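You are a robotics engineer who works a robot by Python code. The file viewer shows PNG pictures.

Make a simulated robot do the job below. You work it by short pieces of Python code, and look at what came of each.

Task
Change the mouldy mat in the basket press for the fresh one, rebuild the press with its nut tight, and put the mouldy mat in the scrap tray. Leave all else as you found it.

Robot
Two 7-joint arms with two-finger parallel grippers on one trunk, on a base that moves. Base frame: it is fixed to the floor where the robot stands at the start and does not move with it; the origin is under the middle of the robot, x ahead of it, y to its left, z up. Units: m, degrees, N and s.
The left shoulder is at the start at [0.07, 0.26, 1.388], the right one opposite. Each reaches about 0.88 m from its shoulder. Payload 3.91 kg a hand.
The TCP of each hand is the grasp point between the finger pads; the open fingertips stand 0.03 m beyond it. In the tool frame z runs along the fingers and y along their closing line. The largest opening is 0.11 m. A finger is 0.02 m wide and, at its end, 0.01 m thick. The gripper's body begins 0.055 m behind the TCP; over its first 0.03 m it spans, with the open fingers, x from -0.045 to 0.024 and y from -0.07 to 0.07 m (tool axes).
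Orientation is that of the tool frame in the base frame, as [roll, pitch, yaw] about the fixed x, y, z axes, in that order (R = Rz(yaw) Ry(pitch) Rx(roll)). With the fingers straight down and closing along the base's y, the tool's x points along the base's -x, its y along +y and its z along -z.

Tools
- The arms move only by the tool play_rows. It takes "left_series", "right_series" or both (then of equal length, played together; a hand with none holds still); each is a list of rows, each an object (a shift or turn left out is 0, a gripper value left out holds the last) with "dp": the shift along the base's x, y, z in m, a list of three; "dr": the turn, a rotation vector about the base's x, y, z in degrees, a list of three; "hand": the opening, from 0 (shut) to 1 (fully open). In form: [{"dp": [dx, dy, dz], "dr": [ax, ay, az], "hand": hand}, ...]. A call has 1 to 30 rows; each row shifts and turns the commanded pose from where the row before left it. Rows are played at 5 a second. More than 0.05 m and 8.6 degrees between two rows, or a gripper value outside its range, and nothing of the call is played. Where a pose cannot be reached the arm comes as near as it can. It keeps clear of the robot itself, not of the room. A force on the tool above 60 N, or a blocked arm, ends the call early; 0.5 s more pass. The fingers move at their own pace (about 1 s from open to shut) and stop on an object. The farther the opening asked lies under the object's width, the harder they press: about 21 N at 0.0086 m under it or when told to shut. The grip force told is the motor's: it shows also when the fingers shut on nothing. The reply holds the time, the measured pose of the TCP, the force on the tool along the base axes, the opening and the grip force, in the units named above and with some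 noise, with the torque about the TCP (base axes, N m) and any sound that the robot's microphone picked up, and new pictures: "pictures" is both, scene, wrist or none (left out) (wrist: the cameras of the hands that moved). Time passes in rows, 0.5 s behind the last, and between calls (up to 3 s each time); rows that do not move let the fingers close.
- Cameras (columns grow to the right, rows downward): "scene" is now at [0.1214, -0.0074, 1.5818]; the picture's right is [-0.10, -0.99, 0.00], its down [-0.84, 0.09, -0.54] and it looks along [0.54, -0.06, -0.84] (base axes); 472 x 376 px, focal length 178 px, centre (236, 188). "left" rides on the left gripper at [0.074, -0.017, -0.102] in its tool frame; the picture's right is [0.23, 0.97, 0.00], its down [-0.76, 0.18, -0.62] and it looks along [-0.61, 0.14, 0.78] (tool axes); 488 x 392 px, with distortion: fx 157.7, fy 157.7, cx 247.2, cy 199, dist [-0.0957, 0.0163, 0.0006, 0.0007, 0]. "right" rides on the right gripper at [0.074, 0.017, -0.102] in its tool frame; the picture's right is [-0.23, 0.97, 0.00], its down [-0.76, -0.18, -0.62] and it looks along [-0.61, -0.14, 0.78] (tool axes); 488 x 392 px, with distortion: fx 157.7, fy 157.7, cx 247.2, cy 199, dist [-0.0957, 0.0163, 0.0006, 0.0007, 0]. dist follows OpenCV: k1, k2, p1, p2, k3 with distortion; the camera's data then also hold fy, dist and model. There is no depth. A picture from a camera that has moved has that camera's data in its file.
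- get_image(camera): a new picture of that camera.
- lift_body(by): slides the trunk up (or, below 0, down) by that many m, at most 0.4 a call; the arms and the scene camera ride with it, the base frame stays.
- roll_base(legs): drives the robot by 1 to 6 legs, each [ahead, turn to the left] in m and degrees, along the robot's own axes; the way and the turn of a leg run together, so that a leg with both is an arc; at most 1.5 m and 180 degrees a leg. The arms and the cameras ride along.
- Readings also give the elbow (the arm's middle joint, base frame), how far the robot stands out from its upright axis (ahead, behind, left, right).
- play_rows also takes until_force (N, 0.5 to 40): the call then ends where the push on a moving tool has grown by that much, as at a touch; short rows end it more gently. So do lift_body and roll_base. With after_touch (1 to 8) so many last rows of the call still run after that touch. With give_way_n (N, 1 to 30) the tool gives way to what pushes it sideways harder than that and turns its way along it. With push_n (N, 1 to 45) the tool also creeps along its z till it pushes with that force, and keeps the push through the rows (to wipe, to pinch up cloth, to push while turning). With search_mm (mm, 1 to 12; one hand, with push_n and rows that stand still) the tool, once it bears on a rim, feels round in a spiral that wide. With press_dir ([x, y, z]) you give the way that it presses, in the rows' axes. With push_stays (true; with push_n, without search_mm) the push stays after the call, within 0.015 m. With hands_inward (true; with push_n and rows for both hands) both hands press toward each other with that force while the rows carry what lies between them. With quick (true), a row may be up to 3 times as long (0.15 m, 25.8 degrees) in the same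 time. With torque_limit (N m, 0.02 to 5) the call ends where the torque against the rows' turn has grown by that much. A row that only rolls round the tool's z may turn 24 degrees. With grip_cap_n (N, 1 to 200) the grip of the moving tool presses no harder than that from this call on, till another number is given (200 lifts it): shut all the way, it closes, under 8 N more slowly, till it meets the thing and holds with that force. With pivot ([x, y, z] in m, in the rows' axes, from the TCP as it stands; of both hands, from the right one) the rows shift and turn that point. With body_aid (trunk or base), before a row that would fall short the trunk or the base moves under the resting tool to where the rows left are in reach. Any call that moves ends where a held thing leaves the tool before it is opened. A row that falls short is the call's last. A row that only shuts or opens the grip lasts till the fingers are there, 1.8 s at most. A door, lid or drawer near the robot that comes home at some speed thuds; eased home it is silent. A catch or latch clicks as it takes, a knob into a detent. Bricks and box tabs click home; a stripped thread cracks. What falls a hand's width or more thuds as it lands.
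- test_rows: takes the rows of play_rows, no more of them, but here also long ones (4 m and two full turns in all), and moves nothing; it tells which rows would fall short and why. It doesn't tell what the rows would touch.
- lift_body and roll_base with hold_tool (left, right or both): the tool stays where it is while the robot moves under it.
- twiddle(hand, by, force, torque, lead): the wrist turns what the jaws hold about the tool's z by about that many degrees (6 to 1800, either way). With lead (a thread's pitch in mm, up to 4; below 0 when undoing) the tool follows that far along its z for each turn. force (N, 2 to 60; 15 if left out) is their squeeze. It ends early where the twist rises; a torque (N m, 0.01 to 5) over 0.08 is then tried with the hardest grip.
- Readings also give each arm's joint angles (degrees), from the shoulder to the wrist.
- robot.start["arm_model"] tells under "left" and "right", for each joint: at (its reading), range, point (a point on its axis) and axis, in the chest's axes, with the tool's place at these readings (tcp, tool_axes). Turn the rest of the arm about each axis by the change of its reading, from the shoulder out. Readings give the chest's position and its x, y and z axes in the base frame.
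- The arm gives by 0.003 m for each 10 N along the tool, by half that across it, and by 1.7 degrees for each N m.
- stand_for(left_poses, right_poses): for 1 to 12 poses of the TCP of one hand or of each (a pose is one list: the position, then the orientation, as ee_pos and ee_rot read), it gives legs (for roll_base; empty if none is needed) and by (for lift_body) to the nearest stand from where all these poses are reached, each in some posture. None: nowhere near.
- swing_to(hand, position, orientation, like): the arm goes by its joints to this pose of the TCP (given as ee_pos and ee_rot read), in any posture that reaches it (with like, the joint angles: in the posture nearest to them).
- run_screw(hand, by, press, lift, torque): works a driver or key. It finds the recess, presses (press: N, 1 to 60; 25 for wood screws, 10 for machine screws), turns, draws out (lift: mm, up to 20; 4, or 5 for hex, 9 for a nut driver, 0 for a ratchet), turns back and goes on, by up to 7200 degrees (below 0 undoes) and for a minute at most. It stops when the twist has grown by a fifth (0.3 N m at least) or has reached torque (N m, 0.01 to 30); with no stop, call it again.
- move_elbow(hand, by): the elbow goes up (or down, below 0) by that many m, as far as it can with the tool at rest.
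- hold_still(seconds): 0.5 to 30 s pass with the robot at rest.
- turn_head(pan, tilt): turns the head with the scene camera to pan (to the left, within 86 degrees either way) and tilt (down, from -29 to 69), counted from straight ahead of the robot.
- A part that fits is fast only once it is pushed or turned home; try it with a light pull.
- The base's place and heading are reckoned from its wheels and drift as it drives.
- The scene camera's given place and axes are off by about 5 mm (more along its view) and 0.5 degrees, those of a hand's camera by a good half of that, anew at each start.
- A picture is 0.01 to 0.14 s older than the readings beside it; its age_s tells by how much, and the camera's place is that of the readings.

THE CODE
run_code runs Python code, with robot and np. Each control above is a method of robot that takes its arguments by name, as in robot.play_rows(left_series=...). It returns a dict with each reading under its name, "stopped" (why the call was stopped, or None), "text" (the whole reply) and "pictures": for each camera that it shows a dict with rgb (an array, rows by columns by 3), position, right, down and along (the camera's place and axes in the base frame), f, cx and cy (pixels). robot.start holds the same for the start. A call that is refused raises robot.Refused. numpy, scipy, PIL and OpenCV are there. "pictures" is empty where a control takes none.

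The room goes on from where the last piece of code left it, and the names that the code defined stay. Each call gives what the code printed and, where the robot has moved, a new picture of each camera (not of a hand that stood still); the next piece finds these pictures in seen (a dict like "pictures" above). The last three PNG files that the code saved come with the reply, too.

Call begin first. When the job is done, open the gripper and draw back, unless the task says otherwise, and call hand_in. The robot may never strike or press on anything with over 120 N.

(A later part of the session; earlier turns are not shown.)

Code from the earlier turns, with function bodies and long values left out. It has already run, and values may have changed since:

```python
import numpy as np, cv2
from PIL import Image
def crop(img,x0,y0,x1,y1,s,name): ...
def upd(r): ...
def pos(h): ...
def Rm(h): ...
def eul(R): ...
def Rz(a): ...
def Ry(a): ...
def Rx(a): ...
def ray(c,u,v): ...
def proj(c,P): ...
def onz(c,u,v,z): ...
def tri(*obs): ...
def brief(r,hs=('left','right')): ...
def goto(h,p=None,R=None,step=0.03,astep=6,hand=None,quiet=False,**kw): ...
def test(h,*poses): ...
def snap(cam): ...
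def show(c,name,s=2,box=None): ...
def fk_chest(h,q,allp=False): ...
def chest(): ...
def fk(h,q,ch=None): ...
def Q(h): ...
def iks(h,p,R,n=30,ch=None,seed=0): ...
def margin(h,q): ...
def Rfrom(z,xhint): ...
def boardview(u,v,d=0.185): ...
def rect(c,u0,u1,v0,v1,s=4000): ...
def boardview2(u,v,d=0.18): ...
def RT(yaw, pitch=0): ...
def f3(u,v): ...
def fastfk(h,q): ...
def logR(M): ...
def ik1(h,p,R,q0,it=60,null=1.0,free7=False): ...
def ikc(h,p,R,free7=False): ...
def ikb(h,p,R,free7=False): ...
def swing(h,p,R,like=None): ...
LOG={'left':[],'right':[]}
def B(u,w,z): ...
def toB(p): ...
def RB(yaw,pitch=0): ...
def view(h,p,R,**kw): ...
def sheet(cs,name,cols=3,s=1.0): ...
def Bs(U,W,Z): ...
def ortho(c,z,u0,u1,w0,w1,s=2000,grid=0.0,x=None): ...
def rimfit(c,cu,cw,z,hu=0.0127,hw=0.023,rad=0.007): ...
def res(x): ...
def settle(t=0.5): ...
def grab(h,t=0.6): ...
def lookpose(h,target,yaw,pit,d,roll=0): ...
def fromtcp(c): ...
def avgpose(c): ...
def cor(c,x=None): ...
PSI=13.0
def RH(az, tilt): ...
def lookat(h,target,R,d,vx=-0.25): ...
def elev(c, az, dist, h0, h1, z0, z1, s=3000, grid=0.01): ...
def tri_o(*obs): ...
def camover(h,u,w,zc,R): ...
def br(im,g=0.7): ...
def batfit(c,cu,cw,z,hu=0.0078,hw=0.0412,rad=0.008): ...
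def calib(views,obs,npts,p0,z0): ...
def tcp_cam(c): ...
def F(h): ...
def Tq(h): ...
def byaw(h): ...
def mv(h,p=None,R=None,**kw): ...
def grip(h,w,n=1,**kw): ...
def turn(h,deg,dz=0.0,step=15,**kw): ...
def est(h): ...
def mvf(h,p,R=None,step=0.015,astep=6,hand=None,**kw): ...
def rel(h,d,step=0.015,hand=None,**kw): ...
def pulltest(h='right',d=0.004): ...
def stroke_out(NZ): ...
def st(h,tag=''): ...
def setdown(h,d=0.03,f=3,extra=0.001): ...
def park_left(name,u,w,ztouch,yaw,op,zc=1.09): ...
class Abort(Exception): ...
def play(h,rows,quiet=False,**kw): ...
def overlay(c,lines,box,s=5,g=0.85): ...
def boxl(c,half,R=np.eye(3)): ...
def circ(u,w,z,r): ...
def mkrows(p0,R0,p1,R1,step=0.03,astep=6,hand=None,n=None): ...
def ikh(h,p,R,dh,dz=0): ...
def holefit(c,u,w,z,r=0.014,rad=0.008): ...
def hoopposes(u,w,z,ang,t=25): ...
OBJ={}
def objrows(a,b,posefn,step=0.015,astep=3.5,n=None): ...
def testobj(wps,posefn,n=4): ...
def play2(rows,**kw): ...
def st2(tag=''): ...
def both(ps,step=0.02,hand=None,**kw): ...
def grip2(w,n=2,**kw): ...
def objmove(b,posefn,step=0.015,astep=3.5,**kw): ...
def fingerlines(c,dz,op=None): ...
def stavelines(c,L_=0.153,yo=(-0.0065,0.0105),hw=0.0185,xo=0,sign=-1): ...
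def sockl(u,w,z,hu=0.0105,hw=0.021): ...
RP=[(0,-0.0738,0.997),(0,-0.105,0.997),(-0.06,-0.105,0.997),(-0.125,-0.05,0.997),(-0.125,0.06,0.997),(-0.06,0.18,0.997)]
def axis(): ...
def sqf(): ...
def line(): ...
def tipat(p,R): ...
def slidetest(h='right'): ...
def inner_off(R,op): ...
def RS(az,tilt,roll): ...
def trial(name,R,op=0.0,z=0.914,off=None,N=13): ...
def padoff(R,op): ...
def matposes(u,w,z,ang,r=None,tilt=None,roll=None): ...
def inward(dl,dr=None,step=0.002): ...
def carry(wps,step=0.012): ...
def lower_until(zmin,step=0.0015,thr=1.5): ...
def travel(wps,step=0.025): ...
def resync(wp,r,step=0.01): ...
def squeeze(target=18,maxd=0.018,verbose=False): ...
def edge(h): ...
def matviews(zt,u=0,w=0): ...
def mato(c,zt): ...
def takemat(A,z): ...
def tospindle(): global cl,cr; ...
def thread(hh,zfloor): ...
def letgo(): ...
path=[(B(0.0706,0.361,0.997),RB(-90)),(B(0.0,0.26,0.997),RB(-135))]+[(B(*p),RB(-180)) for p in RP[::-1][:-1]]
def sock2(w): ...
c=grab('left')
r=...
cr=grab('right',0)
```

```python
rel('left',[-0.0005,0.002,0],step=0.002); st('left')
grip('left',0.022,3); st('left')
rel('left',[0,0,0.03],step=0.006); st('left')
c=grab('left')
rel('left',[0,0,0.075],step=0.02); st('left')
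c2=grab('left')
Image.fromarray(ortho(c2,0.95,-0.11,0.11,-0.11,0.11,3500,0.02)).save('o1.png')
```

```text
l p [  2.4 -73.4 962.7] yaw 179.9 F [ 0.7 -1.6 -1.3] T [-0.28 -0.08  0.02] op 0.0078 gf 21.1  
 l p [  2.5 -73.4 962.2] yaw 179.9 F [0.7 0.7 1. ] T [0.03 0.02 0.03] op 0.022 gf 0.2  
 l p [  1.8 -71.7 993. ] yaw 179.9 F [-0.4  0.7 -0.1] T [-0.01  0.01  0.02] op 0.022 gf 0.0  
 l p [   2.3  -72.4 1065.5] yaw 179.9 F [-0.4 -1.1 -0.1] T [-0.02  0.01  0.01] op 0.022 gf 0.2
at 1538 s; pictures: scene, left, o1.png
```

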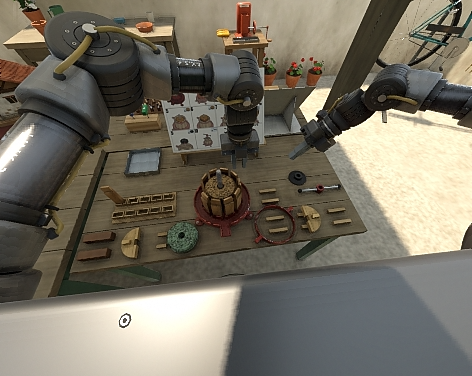

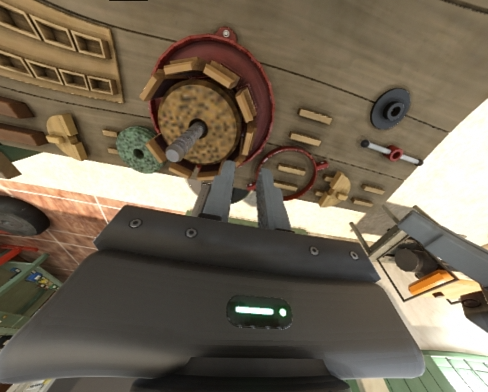

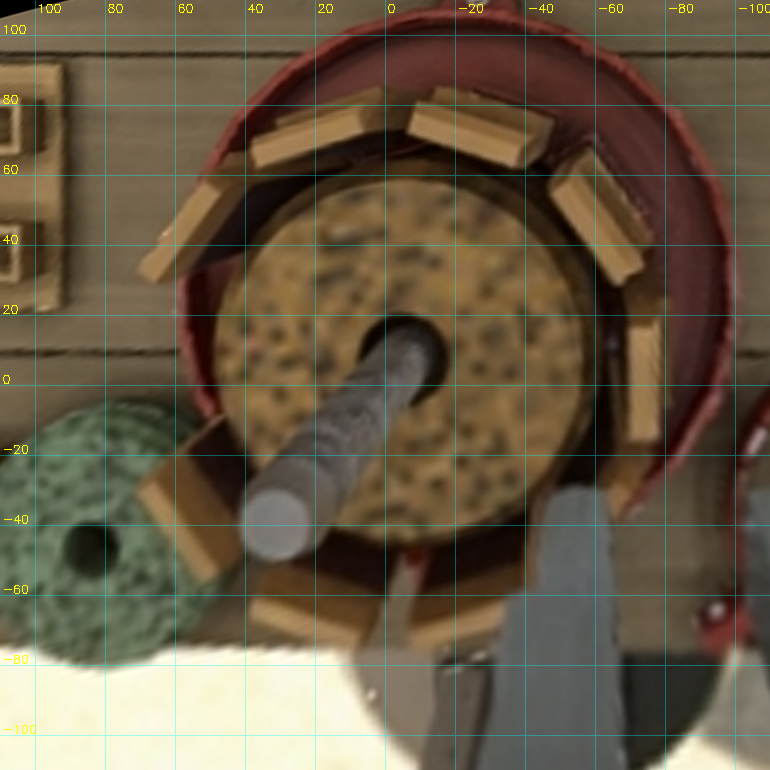

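```python
path=[(B(-0.06,-0.06,1.075),RB(-180)),(B(-0.06,0.10,1.075),RB(-180)),(B(0.03,0.33,1.05),RB(-135)),(B(0.075,0.469,1.0),RB(-90))]
test('left',*path)
for q in path: mv('left',*q,step=0.03)
grip('left',0.0245,2)
mvf('left',B(0.075,0.469,0.955),RB(-90),step=0.015)
c=grab('left'); st('left'); print(toB(est('left')))
Image.fromarray(ortho(c,0.908,0.04,0.11,0.43,0.51,8000,0.01)).save('o1.png')
```

```text
every row is in reach
 l p [ 75.5 468.8 953.2] yaw -89.7 F [-0.4  0.9  0.5] T [ 0.01 -0.01  0.  ] op 0.0239 gf 0.1  
[0.0749 0.4687 0.9531]
at 1550 s; pictures: scene, left, o1.png
```

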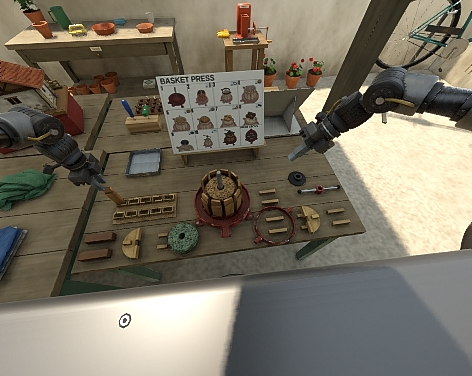

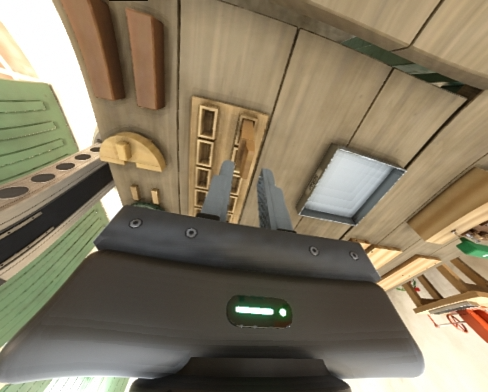

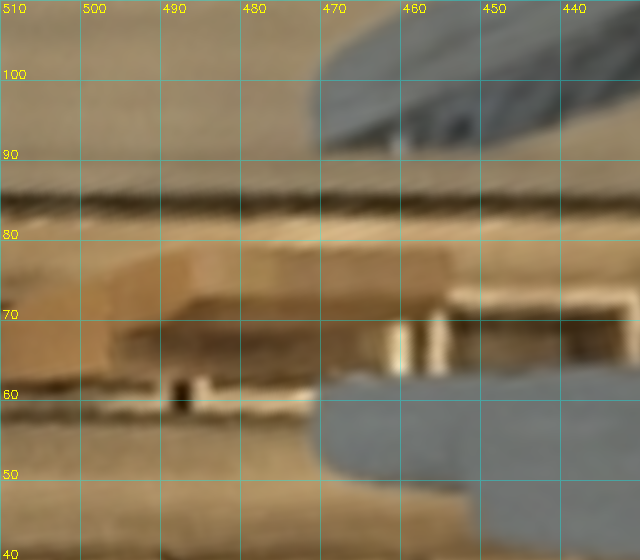

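```python
settle(0.4)
r=rel('left',[-0.0003,0.0008,0.918-0.9535],step=0.004,until_force=5); st('left')
if not r['stopped']:
    grip('left',0,3); st('left')
    rel('left',[0,0,0.012],step=0.004); st('left')
    rel('left',[0,0,0.035],step=0.008); st('left')
    c=grab('left')
    ims=[overlay(k,stavelines(k,sign=-1),(225,105,280,185),8) for k in (LOG['left'][86],c)]
    sheet(ims,'o1.png',cols=2)
```

```text
Traceback (most recent call last):
  File "code146", line 1, in <module>
    settle(0.4)
    ~~~~~~^^^^^
  File "code24", line 2, in settle
    def settle(t=0.5): return upd(robot.hold_still(seconds=t))
                                  ~~~~~~~~~~~~~~~~^^^^^^^^^^^
Refused: 0.4 is not a number from 0.5 to 30
at 1550 s; pictures: none, as the robot has not moved
```

```python
settle(0.5)
r=rel('left',[-0.0003,0.0008,0.918-0.9535],step=0.004,until_force=5); st('left')
if not r['stopped']:
    grip('left',0,3); st('left')
    rel('left',[0,0,0.012],step=0.004); st('left')
    rel('left',[0,0,0.035],step=0.008); st('left')
    c=grab('left')
    ims=[overlay(k,stavelines(k,sign=-1),(225,105,280,185),8) for k in (LOG['left'][86],c)]
    sheet(ims,'o1.png',cols=2)
```

```text
l p [ 75.3 470.3 918.2] yaw -90.0 F [-1.2  0.8 -0.1] T [-0.01  0.03 -0.01] op 0.0239 gf 0.0  
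 l p [ 74.8 470.2 918.1] yaw -90.0 F [-0.3  1.   0.5] T [ 0.    0.   -0.05] op 0.0081 gf 21.0  
 l p [ 74.8 470.9 930.4] yaw -89.9 F [0.4 0.4 0.3] T [ 0.01 -0.02 -0.02] op 0.0081 gf 21.3  
 l p [ 74.5 471.  967.2] yaw -90.0 F [0.2 0.5 0.2] T [ 0.05  0.04 -0.01] op 0.0081 gf 20.6
at 1557 s; pictures: scene, left, o1.png
```

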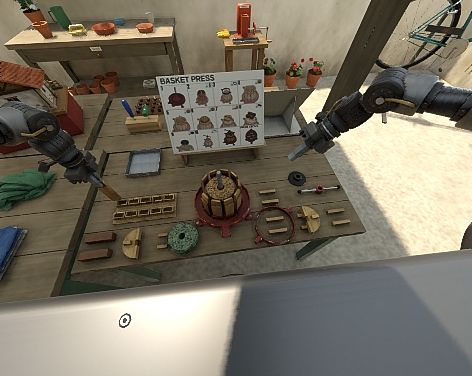

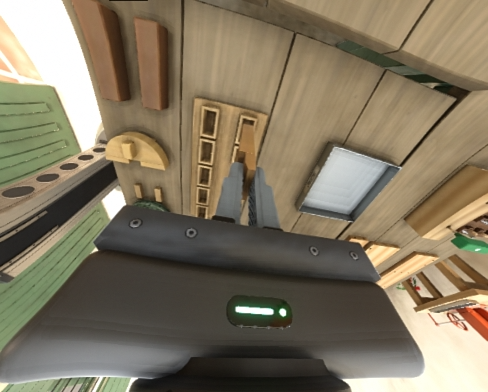

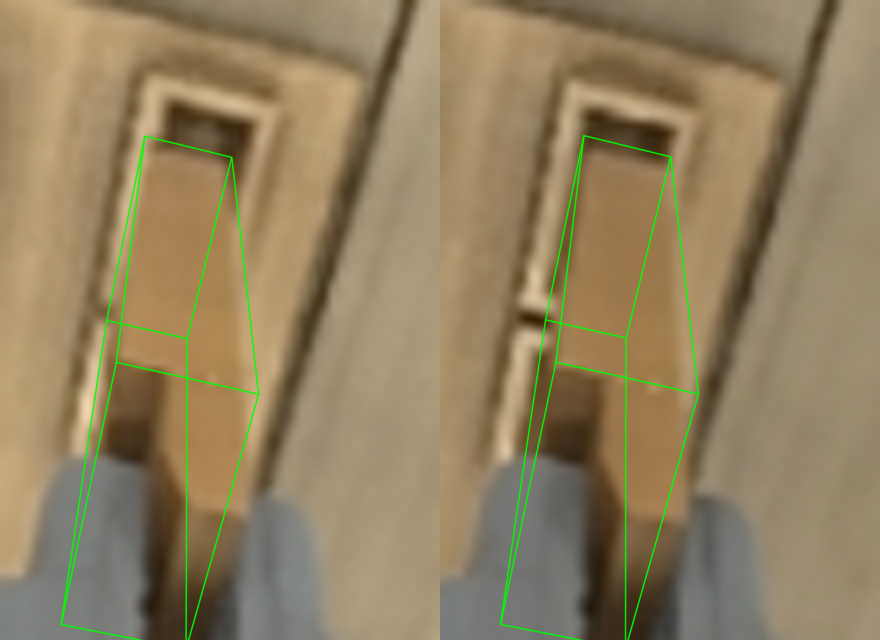

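```python
path=[(B(0.07,0.47,0.997),RB(-90)),(B(0.03,0.27,0.997),RB(-150)),(B(0.0,0.16,0.997),RB(-180))]
test('left',*path)
for q in path: mv('left',*q,step=0.025)
mvf('left',B(0.0005,0.105,0.997),RB(-180))
c=grab('left'); st('left')
Image.fromarray(overlay(c,stavelines(c,sign=-1)+sock2(0.0765),(205,85,305,190),8,0.6)).save('o1.png')
```

```text
every row is in reach
 l p [  0.5 105.8 997.7] yaw -179.9 F [-0.2 -1.1 -1.4] T [-0.01 -0.06 -0.01] op 0.0081 gf 20.6
at 1565 s; pictures: scene, left, o1.png
```

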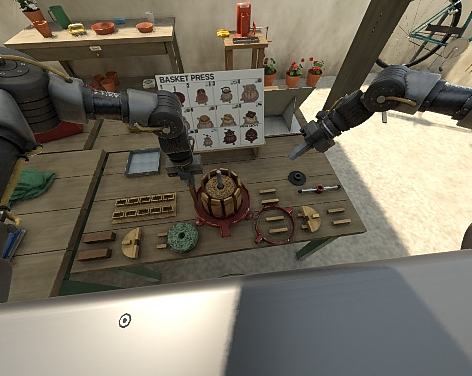

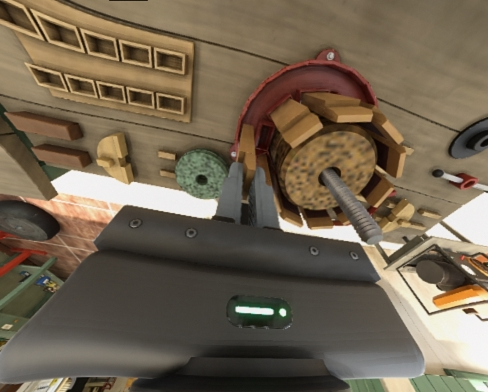

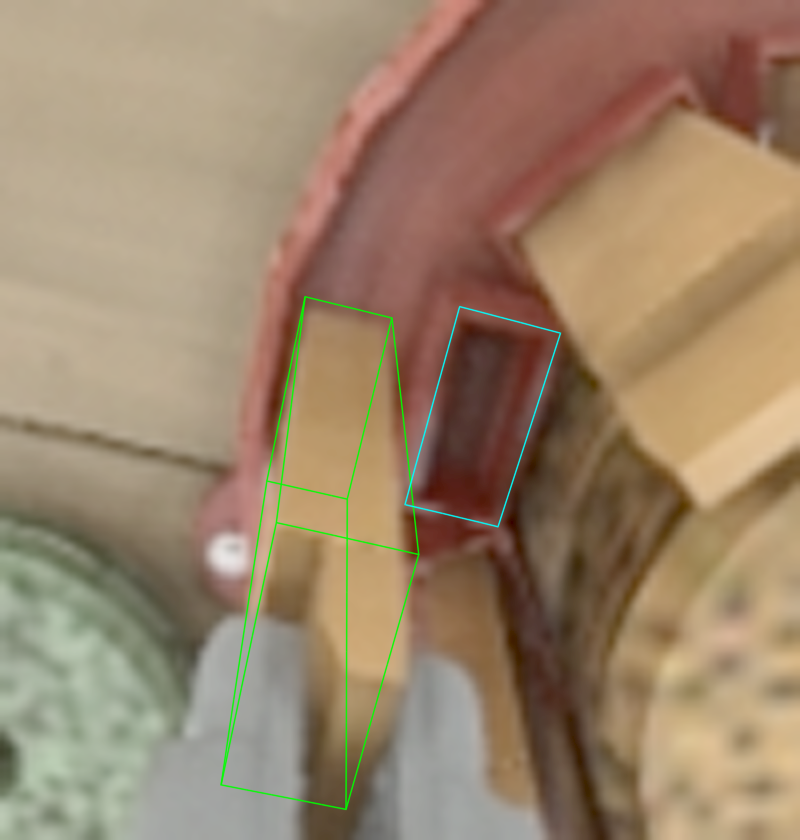

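```python
settle(0.5)
r=mvf('left',B(0.0003,0.0745,0.997),RB(-180),step=0.005,until_force=4); st('left')
c=grab('left'); print(toB(est('left')))
if not r['stopped']:
    r=rel('left',[0,0,-0.018],step=0.002,until_force=3.5); st('left')
if not r['stopped']:
    r=rel('left',[0,0,-0.022],step=0.003,until_force=3.5); st('left')
c2=grab('left')
sheet([overlay(k,sock2(0.0765),(215,95,285,185),8,0.6) for k in (c,c2)],'o1.png',cols=2)
```

```text
l p [ -0.   75.1 995. ] yaw 179.6 F [-0.  -0.2 -0.4] T [-0.01  0.02  0.01] op 0.0081 gf 20.9  
[0.0004 0.074  0.9956]
 l p [  0.6  75.7 979.3] yaw 179.6 F [-0.9  0.6  0.4] T [0.05 0.05 0.  ] op 0.0081 gf 20.8  
 l p [  0.3  73.3 960.7] yaw 179.6 F [0.6 0.6 0.8] T [0.09 0.04 0.04] op 0.0081 gf 20.7 TOUCH
at 1573 s; pictures: scene, left, o1.png
```

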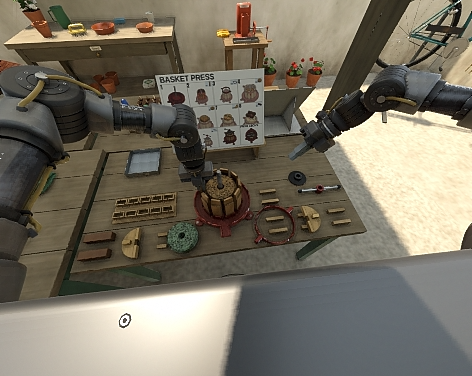

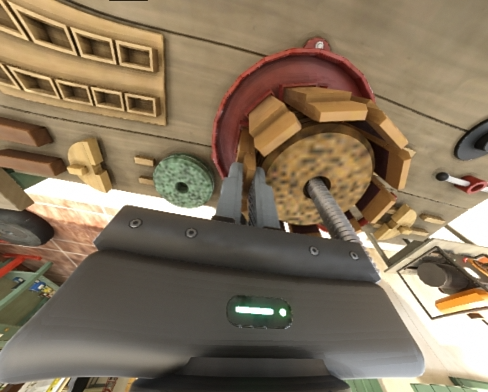

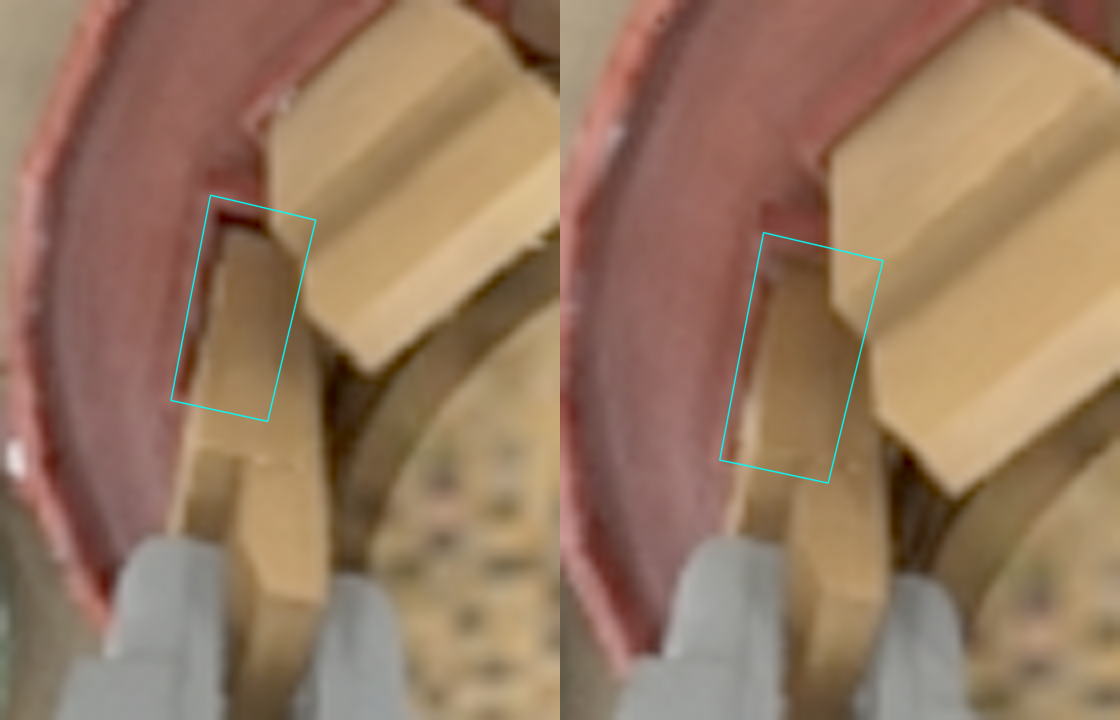

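```python
grip('left',0.022,3); st('left')
rel('left',[0,0,0.03],step=0.006); st('left')
rel('left',[0,0,0.085],step=0.02); st('left')
mv('left',B(-0.03,0.06,1.09),RB(-180),step=0.02)
c2=grab('left')
im=ortho(c2,0.95,-0.11,0.11,-0.11,0.11,3500,0.02).copy()
for r_ in (0.07,0.078,0.084): cv2.circle(im,(385,385),int(r_*3500),(0,255,0),1,cv2.LINE_AA)
Image.fromarray(im).save('o1.png')
```

```text
l p [ -0.   73.4 960.5] yaw 179.6 F [ 0.5  0.3 -0.5] T [-0.02  0.01  0.02] op 0.0221 gf 0.0  
 l p [  0.6  73.8 990.5] yaw 179.6 F [0.  0.1 0.3] T [ 0.01 -0.02  0.  ] op 0.0221 gf 0.1  
 l p [  -1.8   74.1 1077. ] yaw 179.6 F [-0.7 -1.  -0.7] T [ 0.04 -0.01  0.04] op 0.0221 gf 0.1
at 1579 s; pictures: scene, left, o1.png
```

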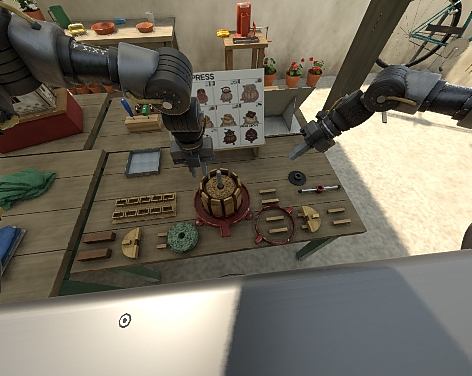

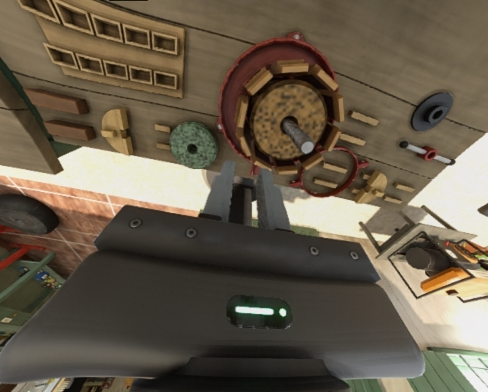

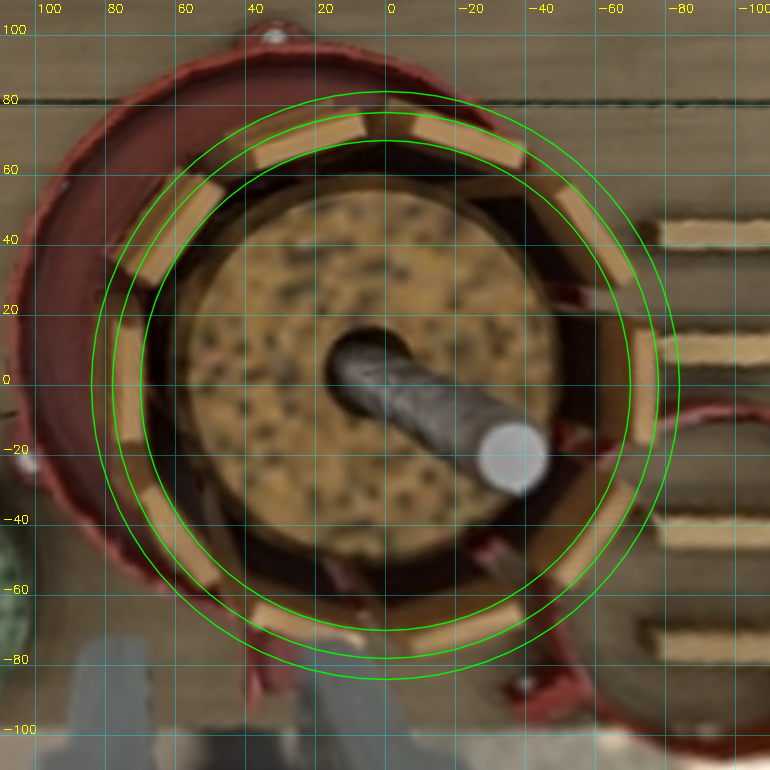

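```python
HP=(-0.127,-0.218)
P=hoopposes(0,0,1.09,0)
test('right',(B(0,-0.22,1.10),RS(90,30,-45)),P['right']); test('left',(B(-0.01,0.11,1.11),RB(-135,10)),P['left'])
mv('left',B(-0.01,0.11,1.11),RB(-135,10)); mv('left',*P['left'],hand=0.036/0.11)
mv('right',B(0,-0.22,1.10),RS(90,30,-45)); mv('right',*P['right'],hand=0.036/0.11)
OBJ['p']=(0,0,1.09,0); both(P)
wps=[(0,0,1.09,0),(-0.09,-0.10,1.07,12),(-0.127,-0.224,1.0,25),(-0.127,-0.224,0.9,25),(*HP,0.81,34),(*HP,0.771,34)]
testobj(wps,hoopposes)
st2()
```

```text
every row is in reach
every row is in reach
every row is in reach
 l p [  -0.5  111.5 1111.9] yaw -89.8 F [0.1 0.3 0.4] T [-0.01 -0.03  0.01] op 0.0362 gf 0.0  
 r p [   0.3 -112.6 1112.7] yaw 90.1 F [-0.8 -0.2 -0.6] T [ 0.01 -0.02 -0.02] op 0.0359 gf 0.0
at 1589 s; pictures: scene, right, left
```

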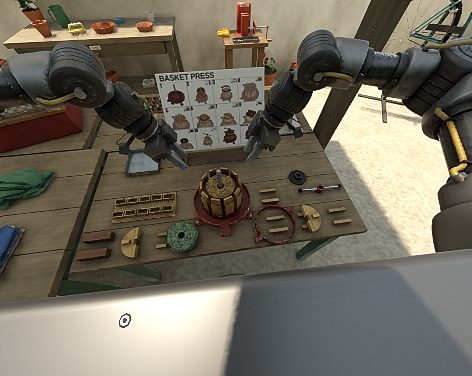

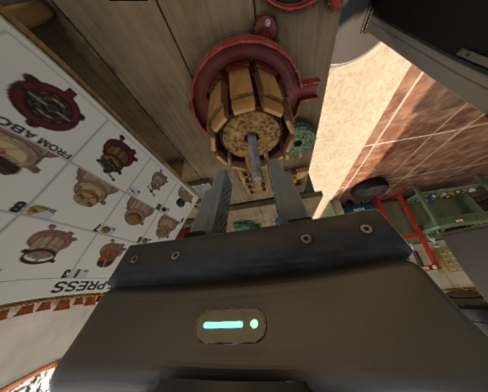

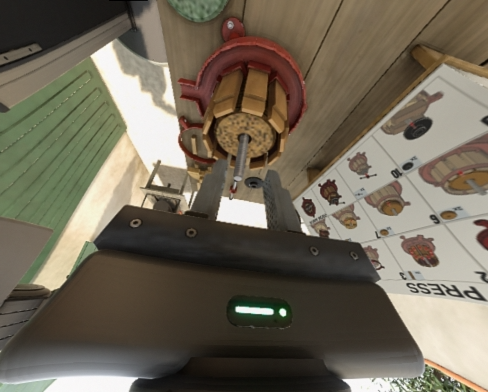

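```python
for wp in wps[1:4]: objmove(wp,hoopposes,step=0.025,astep=4)
objmove((*HP,0.815,34),hoopposes,step=0.015,astep=3)
cl=grab('left'); cr=grab('right',0); st2()
def lugl(u,w,z,ang):
    L_=[circ(u,w,z+0.011,0.083),circ(u,w,z+0.011,0.087)]
    R=Rz(PSI+ang)
    for s in (1,-1): L_+=boxl(B(u,w,z)+R@np.array([0,s*0.101,0]),[0.007,0.014,0.009],R)
    return L_
ims=[overlay(c,lugl(*HP,0.771,34)+fingerlines(c,0.045),(180,90,310,210),5,0.6) for c in (cl,cr)]
sheet(ims,'o1.png',cols=2)
```

```text
l p [-190.9 -125.2  837.1] yaw -56.4 F [0.6 0.6 0.1] T [ 0.01 -0.01  0.01] op 0.0362 gf 0.1  
 r p [ -64.  -312.   836.3] yaw 124.2 F [0.1 0.7 0.1] T [-0.01  0.02  0.  ] op 0.0359 gf 0.1
at 1598 s; pictures: scene, right, left, o1.png
```

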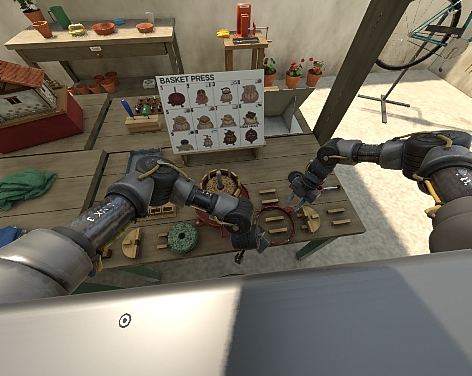

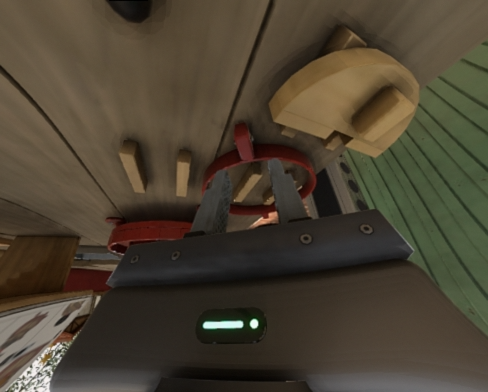

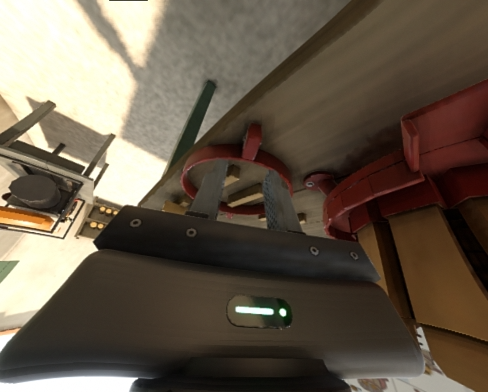

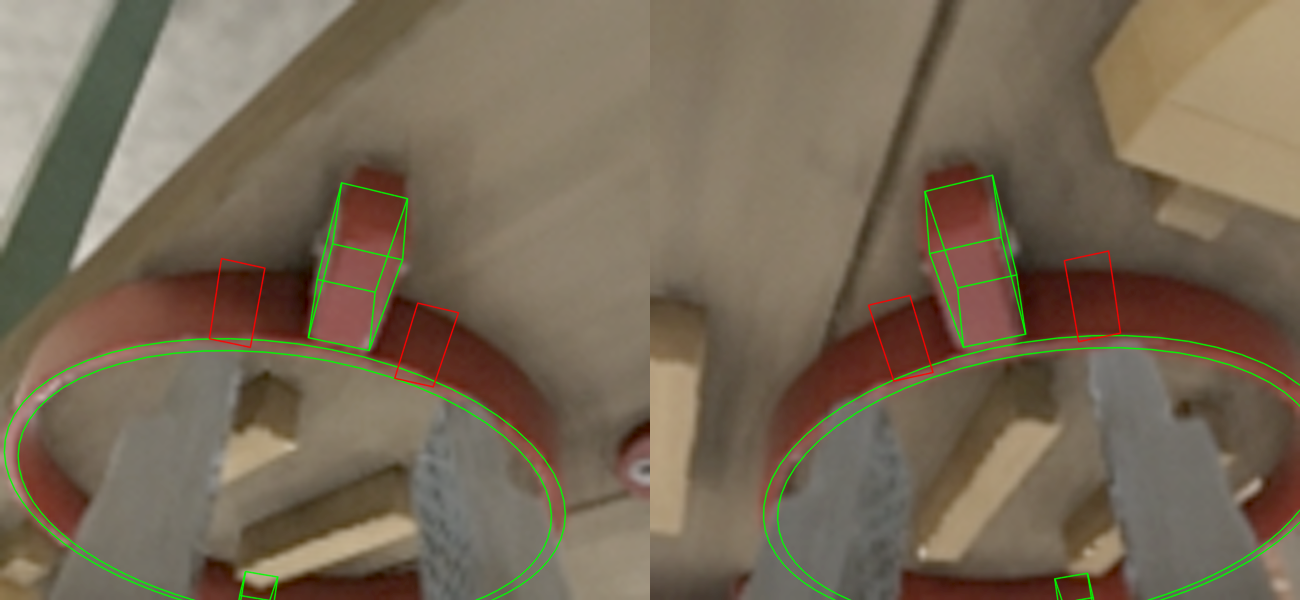

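```python
grip2(0.031)
objmove((*HP,0.79,34),hoopposes,step=0.008); settle(0.5)
r=objmove((*HP,0.7715,34),hoopposes,step=0.003,until_force=5); print(r['stopped']); st2()
if not r['stopped']:
    grip2(0,3); st2()
    objmove((*HP,0.785,34),hoopposes,step=0.004); settle(0.5); st2()
```

```text
None
 l p [-189.5 -125.   796.7] yaw -55.9 F [0.3 0.4 0.4] T [0.01 0.01 0.02] op 0.031 gf 0.0  
 r p [ -65.  -311.7  795.3] yaw 124.1 F [0.7 0.2 0.1] T [-0.01  0.    0.  ] op 0.0311 gf 0.1  
 l p [-189.5 -125.1  796.4] yaw -56.1 F [-0.7 -0.7  0.6] T [-0.13 -0.03 -0.15] op 0.0141 gf 20.8  
 r p [ -64.5 -310.1  794.5] yaw 124.1 F [ 0.8 -0.3  1.6] T [ 0.1   0.07 -0.03] op 0.0138 gf 20.4  
 l p [-188.9 -125.9  807.3] yaw -56.2 F [-0.3 -2.7 -2. ] T [ 0.04  0.04 -0.12] op 0.0141 gf 20.6  
 r p [ -64.5 -310.8  805.3] yaw 123.8 F [-1.2  3.4 -2.7] T [-0.05 -0.05 -0.13] op 0.0138 gf 21.4
at 1606 s; pictures: scene, right, left
```

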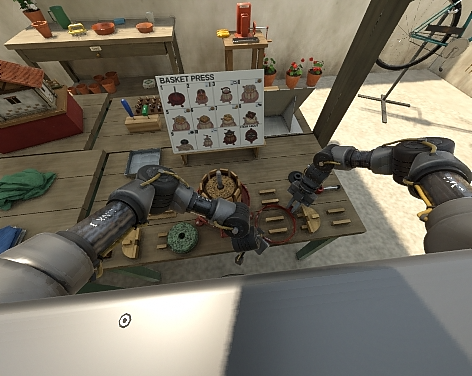

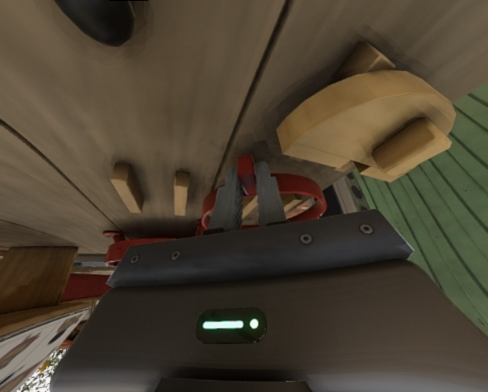

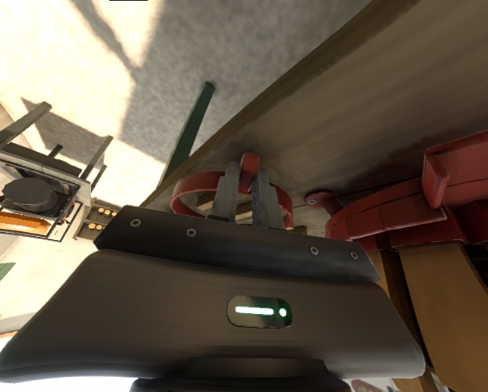

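```python
for wp,s in (((*HP,0.81,34),0.01),((-0.127,-0.224,0.9,25),0.015),((-0.127,-0.224,1.0,25),0.02),((-0.09,-0.10,1.06,12),0.02),((0,0,1.06,0),0.02),((0,0,0.972,0),0.015)):
    objmove(wp,hoopposes,step=s,astep=2.5); print(wp,F('left').round(1),F('right').round(1))
cl=grab('left'); cr=grab('right',0); cs=snap('scene'); st2()
ims=[overlay(c,[circ(0,0,0.972+0.011,0.083),circ(0,0,0.972+0.011,0.087),(circ(0,0,0.95,0.078),(0,255,255))],(160,130,340,240),5,0.6) for c in (cl,cr)]
sheet(ims,'o1.png',cols=1)
show(cs,'o2.png',8,(180,145,265,225))
```

```text
(-0.127, -0.218, 0.81, 34) [ 1.8 -3.6 -2. ] [-1.4  3.3 -1.8]
(-0.127, -0.224, 0.9, 25) [ 0.  -0.7 -1.4] [-0.1  0.2 -2.3]
(-0.127, -0.224, 1.0, 25) [ 0.2 -3.2 -1.9] [-0.6  2.9 -2.5]
(-0.09, -0.1, 1.06, 12) [ 0.8 -2.  -1.3] [-0.8  0.6 -2.4]
(0, 0, 1.06, 0) [-0.2  0.9 -1.6] [ 0.3 -1.  -3.3]
(0, 0, 0.972, 0) [-1.7 -0.4 -2.2] [ 1.9  0.8 -1.3]
 l p [ -0.5 111.8 994.6] yaw -90.1 F [-1.  -0.4 -2. ] T [-0.01 -0.02 -0.12] op 0.0141 gf 20.8  
 r p [  -0.8 -111.4  994.5] yaw 90.0 F [ 0.5  0.7 -2. ] T [-0.01  0.03 -0.03] op 0.0138 gf 21.4
at 1620 s; pictures: scene, right, left, o1.png, o2.png
```

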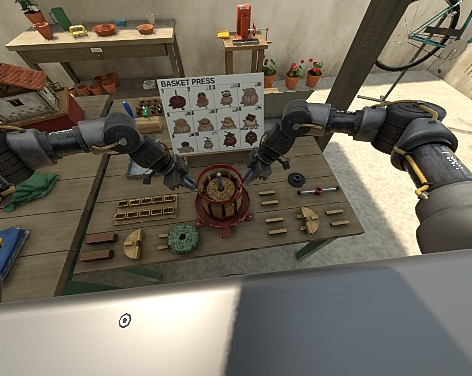

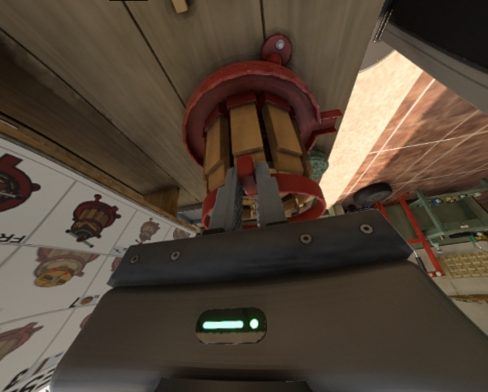

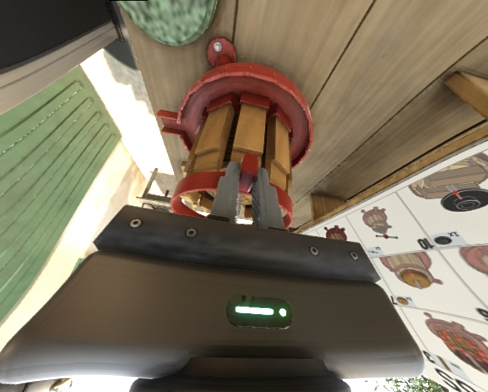

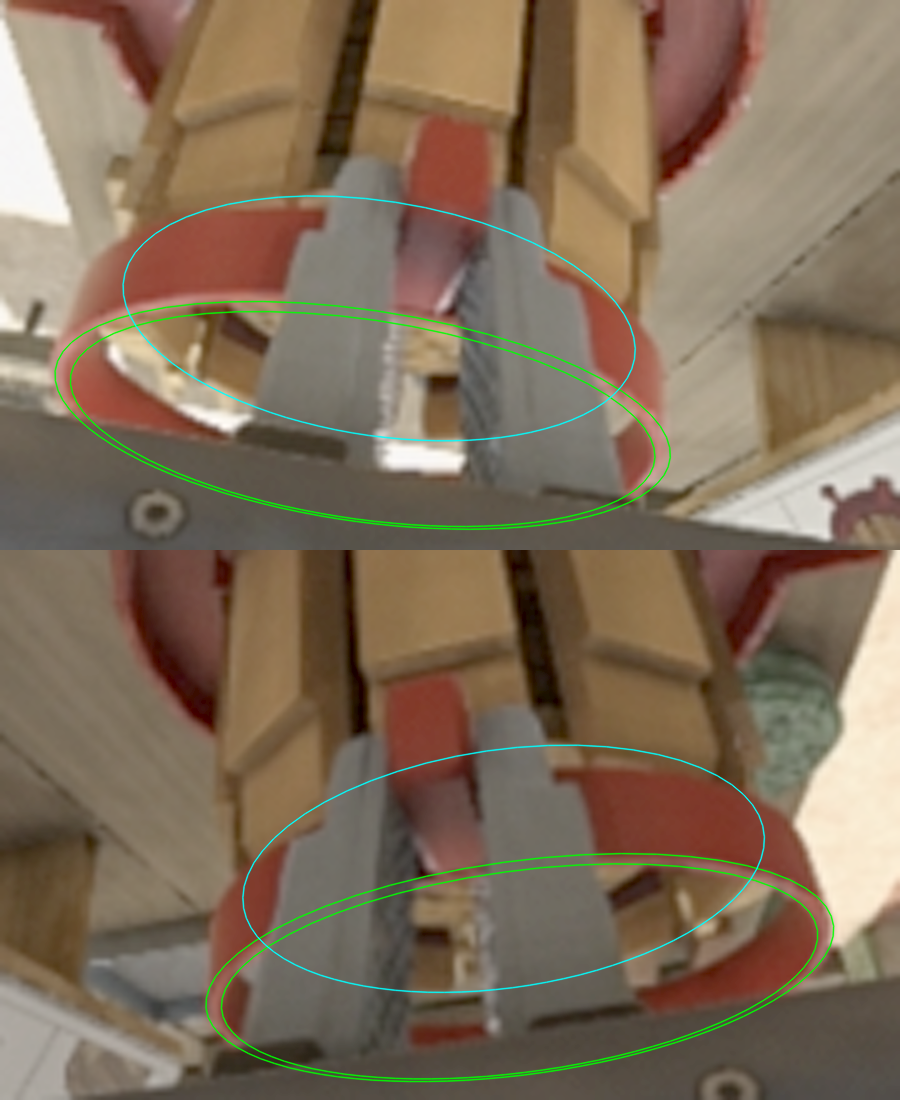

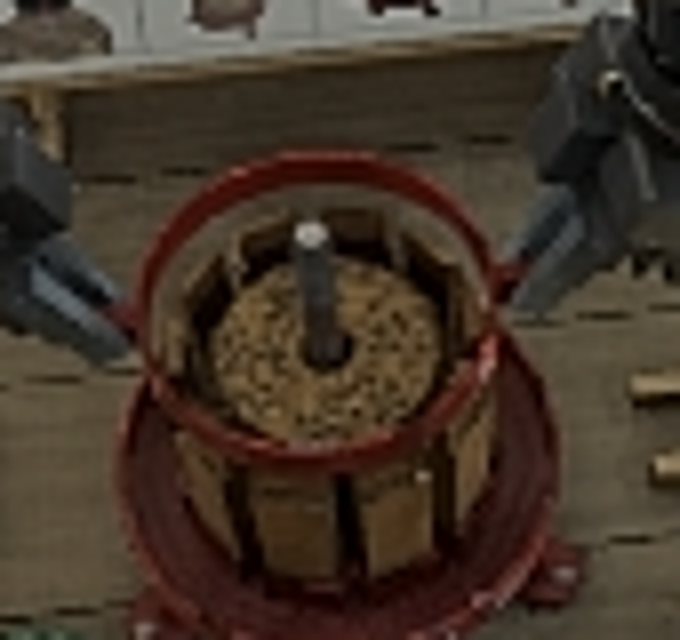

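```python
z=0.972
while z>0.931:
    z-=0.002 if z>0.952 or z<0.94 else 0.003
    objmove((0,0,z,0),hoopposes)
    fl,fr=F('left'),F('right'); print(round(z,4),(fl+fr).round(1),round(fl[2],1),round(fr[2],1))
    if fl[2]+fr[2]>5: break
st2()
```

```text
0.97 [-0.2 -0.1 -6.3] -2.5 -3.8
0.968 [ 1.3 -0.4 -3.2] -0.8 -2.4
0.966 [ 1.  -0.  -4.5] -1.8 -2.7
0.964 [ 0.2 -0.9 -4.5] -1.6 -2.9
0.962 [ 0.  -0.4 -5. ] -1.7 -3.3
0.96 [-0.   1.1 -3.2] -0.9 -2.3
0.958 [-0.1  0.2 -4.5] -0.7 -3.8
0.956 [ 0.2 -1.4 -3.9] -1.0 -2.9
0.954 [-0.8 -0.5 -4.1] -1.2 -2.9
0.952 [-0.4 -0.1 -3.4] -1.1 -2.3
0.949 [ 0.6 -0.1 -4.6] -1.0 -3.6
0.946 [ 1.3 -0.  -4.6] -1.4 -3.2
0.943 [-1.1  0.2 -3.6] -0.8 -2.8
0.94 [ 1.6 -1.3 -3.8] -1.9 -1.9
0.937 [ 0.2 -0.  -4.8] -1.6 -3.2
0.935 [ 1.1  0.3 -5.3] -1.5 -3.8
0.933 [ 0.4  0.2 -1.1] 0.5 -1.6
0.931 [1.3 0.2 4.1] 3.5 0.6
 l p [  0.4 111.9 956.3] yaw -90.0 F [ 0.  -2.5  3.5] T [ 0.02  0.07 -0.04] op 0.0141 gf 20.3  
 r p [   0.5 -111.5  956. ] yaw 90.0 F [1.2 2.7 0.6] T [-0.01  0.16  0.02] op 0.0138 gf 20.8
at 1630 s; pictures: scene, right, left
```

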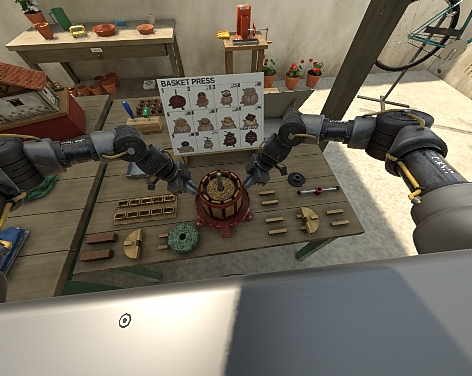

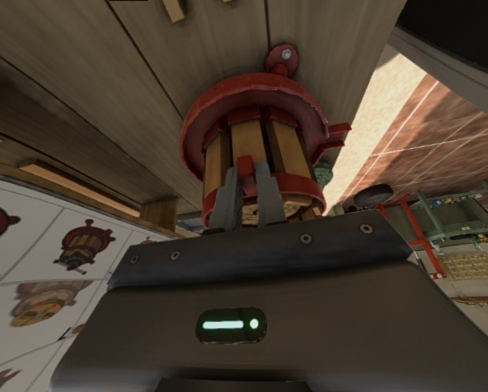

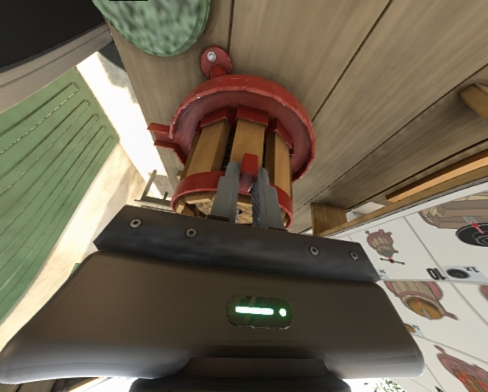

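```python
objmove((0,0,0.933,0),hoopposes)
grip2(0.034,3); st2()
objmove((0,0,0.975,0),hoopposes,step=0.008); st2()
objmove((0,0,1.03,0),hoopposes,step=0.02)
cl=grab('left'); cr=grab('right',0)
ims=[overlay(c,[circ(0,0,0.944,0.083),circ(0,0,0.944,0.087),(circ(0,0,0.922,0.087),(0,255,255))],(170,90,330,200),5,0.6) for c in (cl,cr)]
sheet(ims,'o1.png',cols=1)
```

```text
l p [  0.6 112.  955.8] yaw -90.0 F [-0.5 -0.4  0. ] T [ 0.01  0.01 -0.01] op 0.0335 gf 0.1  
 r p [   1.3 -113.3  955.6] yaw 90.0 F [ 0.3 -0.1  0. ] T [ 0.01  0.01 -0.03] op 0.0338 gf 0.0  
 l p [  0.7 110.3 999.7] yaw -90.0 F [-0.1 -1.8  0.3] T [ 0.01  0.03 -0.01] op 0.0335 gf 0.2  
 r p [   0.7 -113.1  997.8] yaw 90.0 F [ 0.5 -0.1  0. ] T [-0.   -0.05  0.01] op 0.0338 gf 0.2
at 1635 s; pictures: scene, right, left, o1.png
```

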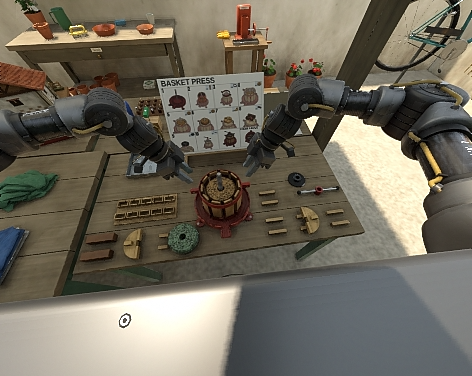

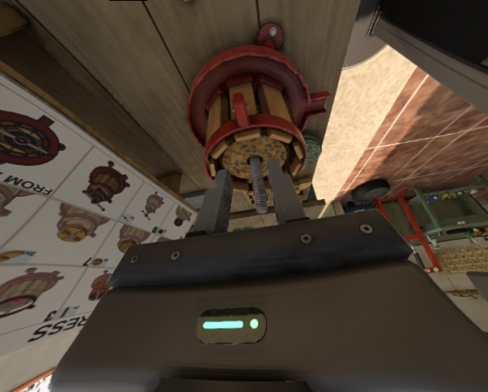

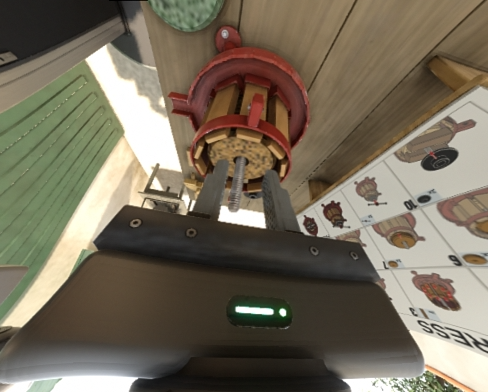

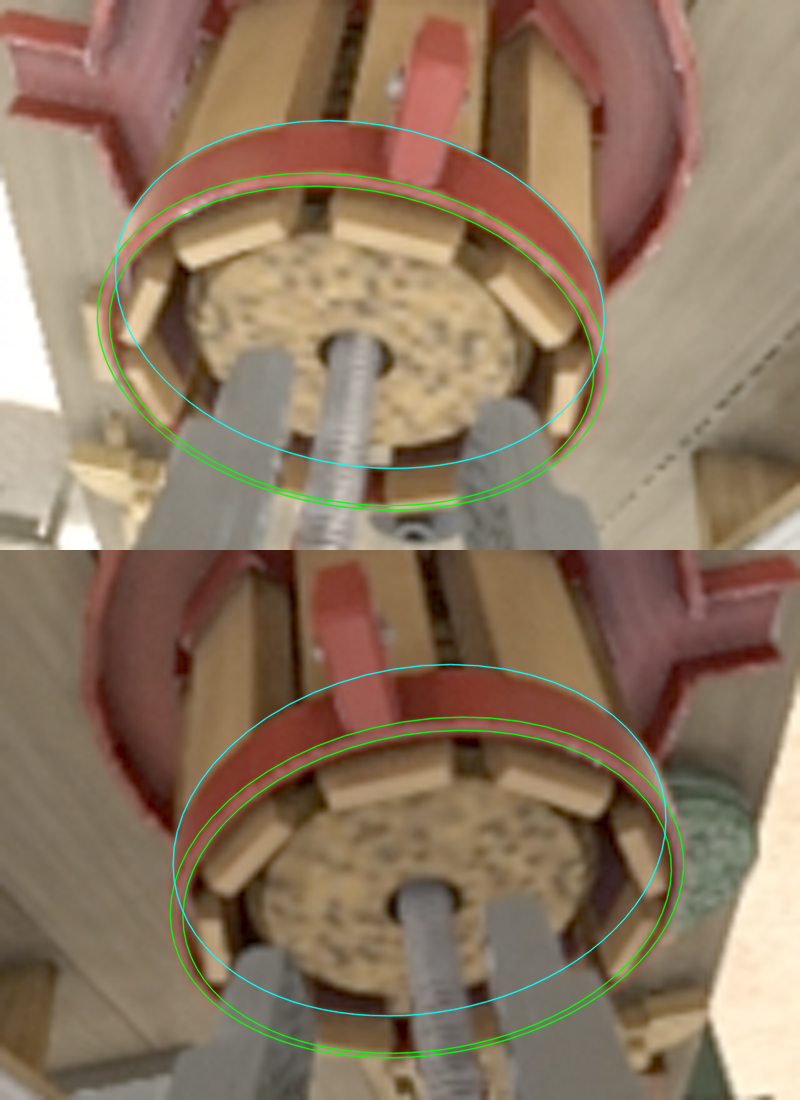

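```python
both({'left':(B(-0.05,0.26,1.04),RB(-90,10)),'right':(B(-0.05,-0.26,1.04),RB(90,10))},step=0.03)
both({'left':(B(-0.1317,0.397,0.95),RB(-90)),'right':(B(-0.1303,-0.3854,0.96),RB(90))},step=0.03)
grip2(0.036)
both({'left':(B(-0.1317,0.397,0.868),RB(-90)),'right':(B(-0.1303,-0.3854,0.877),RB(90))},step=0.02)
cl=grab('left'); cr=grab('right',0); st2()
a=ortho(cl,0.8103,-0.21,-0.05,0.34,0.46,4000,0.01); b=ortho(cr,0.8195,-0.21,-0.05,-0.45,-0.33,4000,0.01)
Image.fromarray(np.hstack([a,b])).save('o1.png')
```

```text
l p [-132.   397.9  869. ] yaw -90.0 F [-0.1  0.3  0.1] T [ 0.01 -0.03 -0.02] op 0.0355 gf 0.0  
 r p [-129.2 -386.1  877.2] yaw 90.0 F [0.2 0.1 0. ] T [ 0.01 -0.01  0.  ] op 0.036 gf 0.1
at 1643 s; pictures: scene, right, left, o1.png
```

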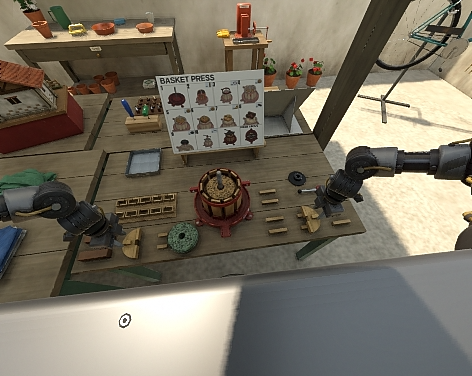

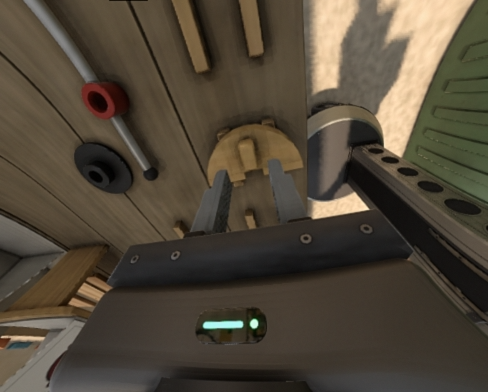

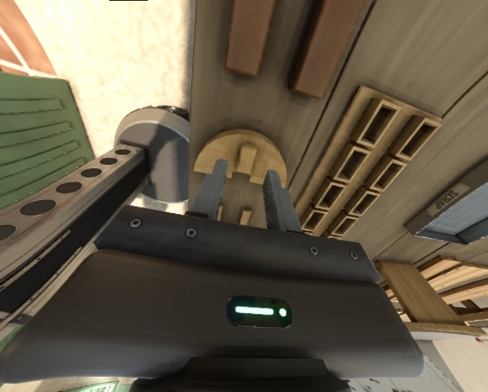

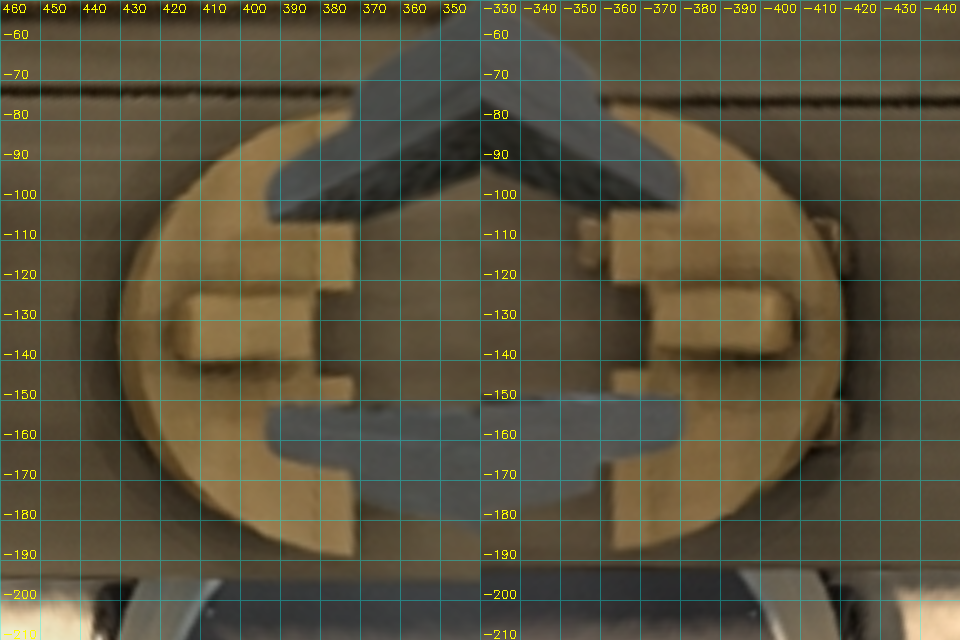

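```python
TZ={}
for h,(u,w,z) in (('left',(-0.132,0.397,0.8236)),('right',(-0.1297,-0.3865,0.8329))):
    mvf(h,B(u,w,z+0.012),RB(-90 if h=='left' else 90),step=0.01); settle(0.6)
    r=rel(h,[0,0,-0.026],step=0.002,until_force=3.5); st(h,'touch'); TZ[h]=toB(est(h))
    print(TZ[h])
```

```text
touch l p [-132.4  397.7  824. ] yaw -90.0 F [0.2 0.7 0.1] T [-0.02  0.01  0.01] op 0.0354 gf 0.0 TOUCH 
[-0.1318  0.398   0.8239]
touch r p [-129.5 -386.3  831. ] yaw 90.0 F [-0.3 -0.5  0.4] T [-0.01  0.01  0.  ] op 0.0359 gf 0.0 TOUCH 
[-0.1298 -0.3863  0.8315]
at 1652 s; pictures: scene, right, left
```

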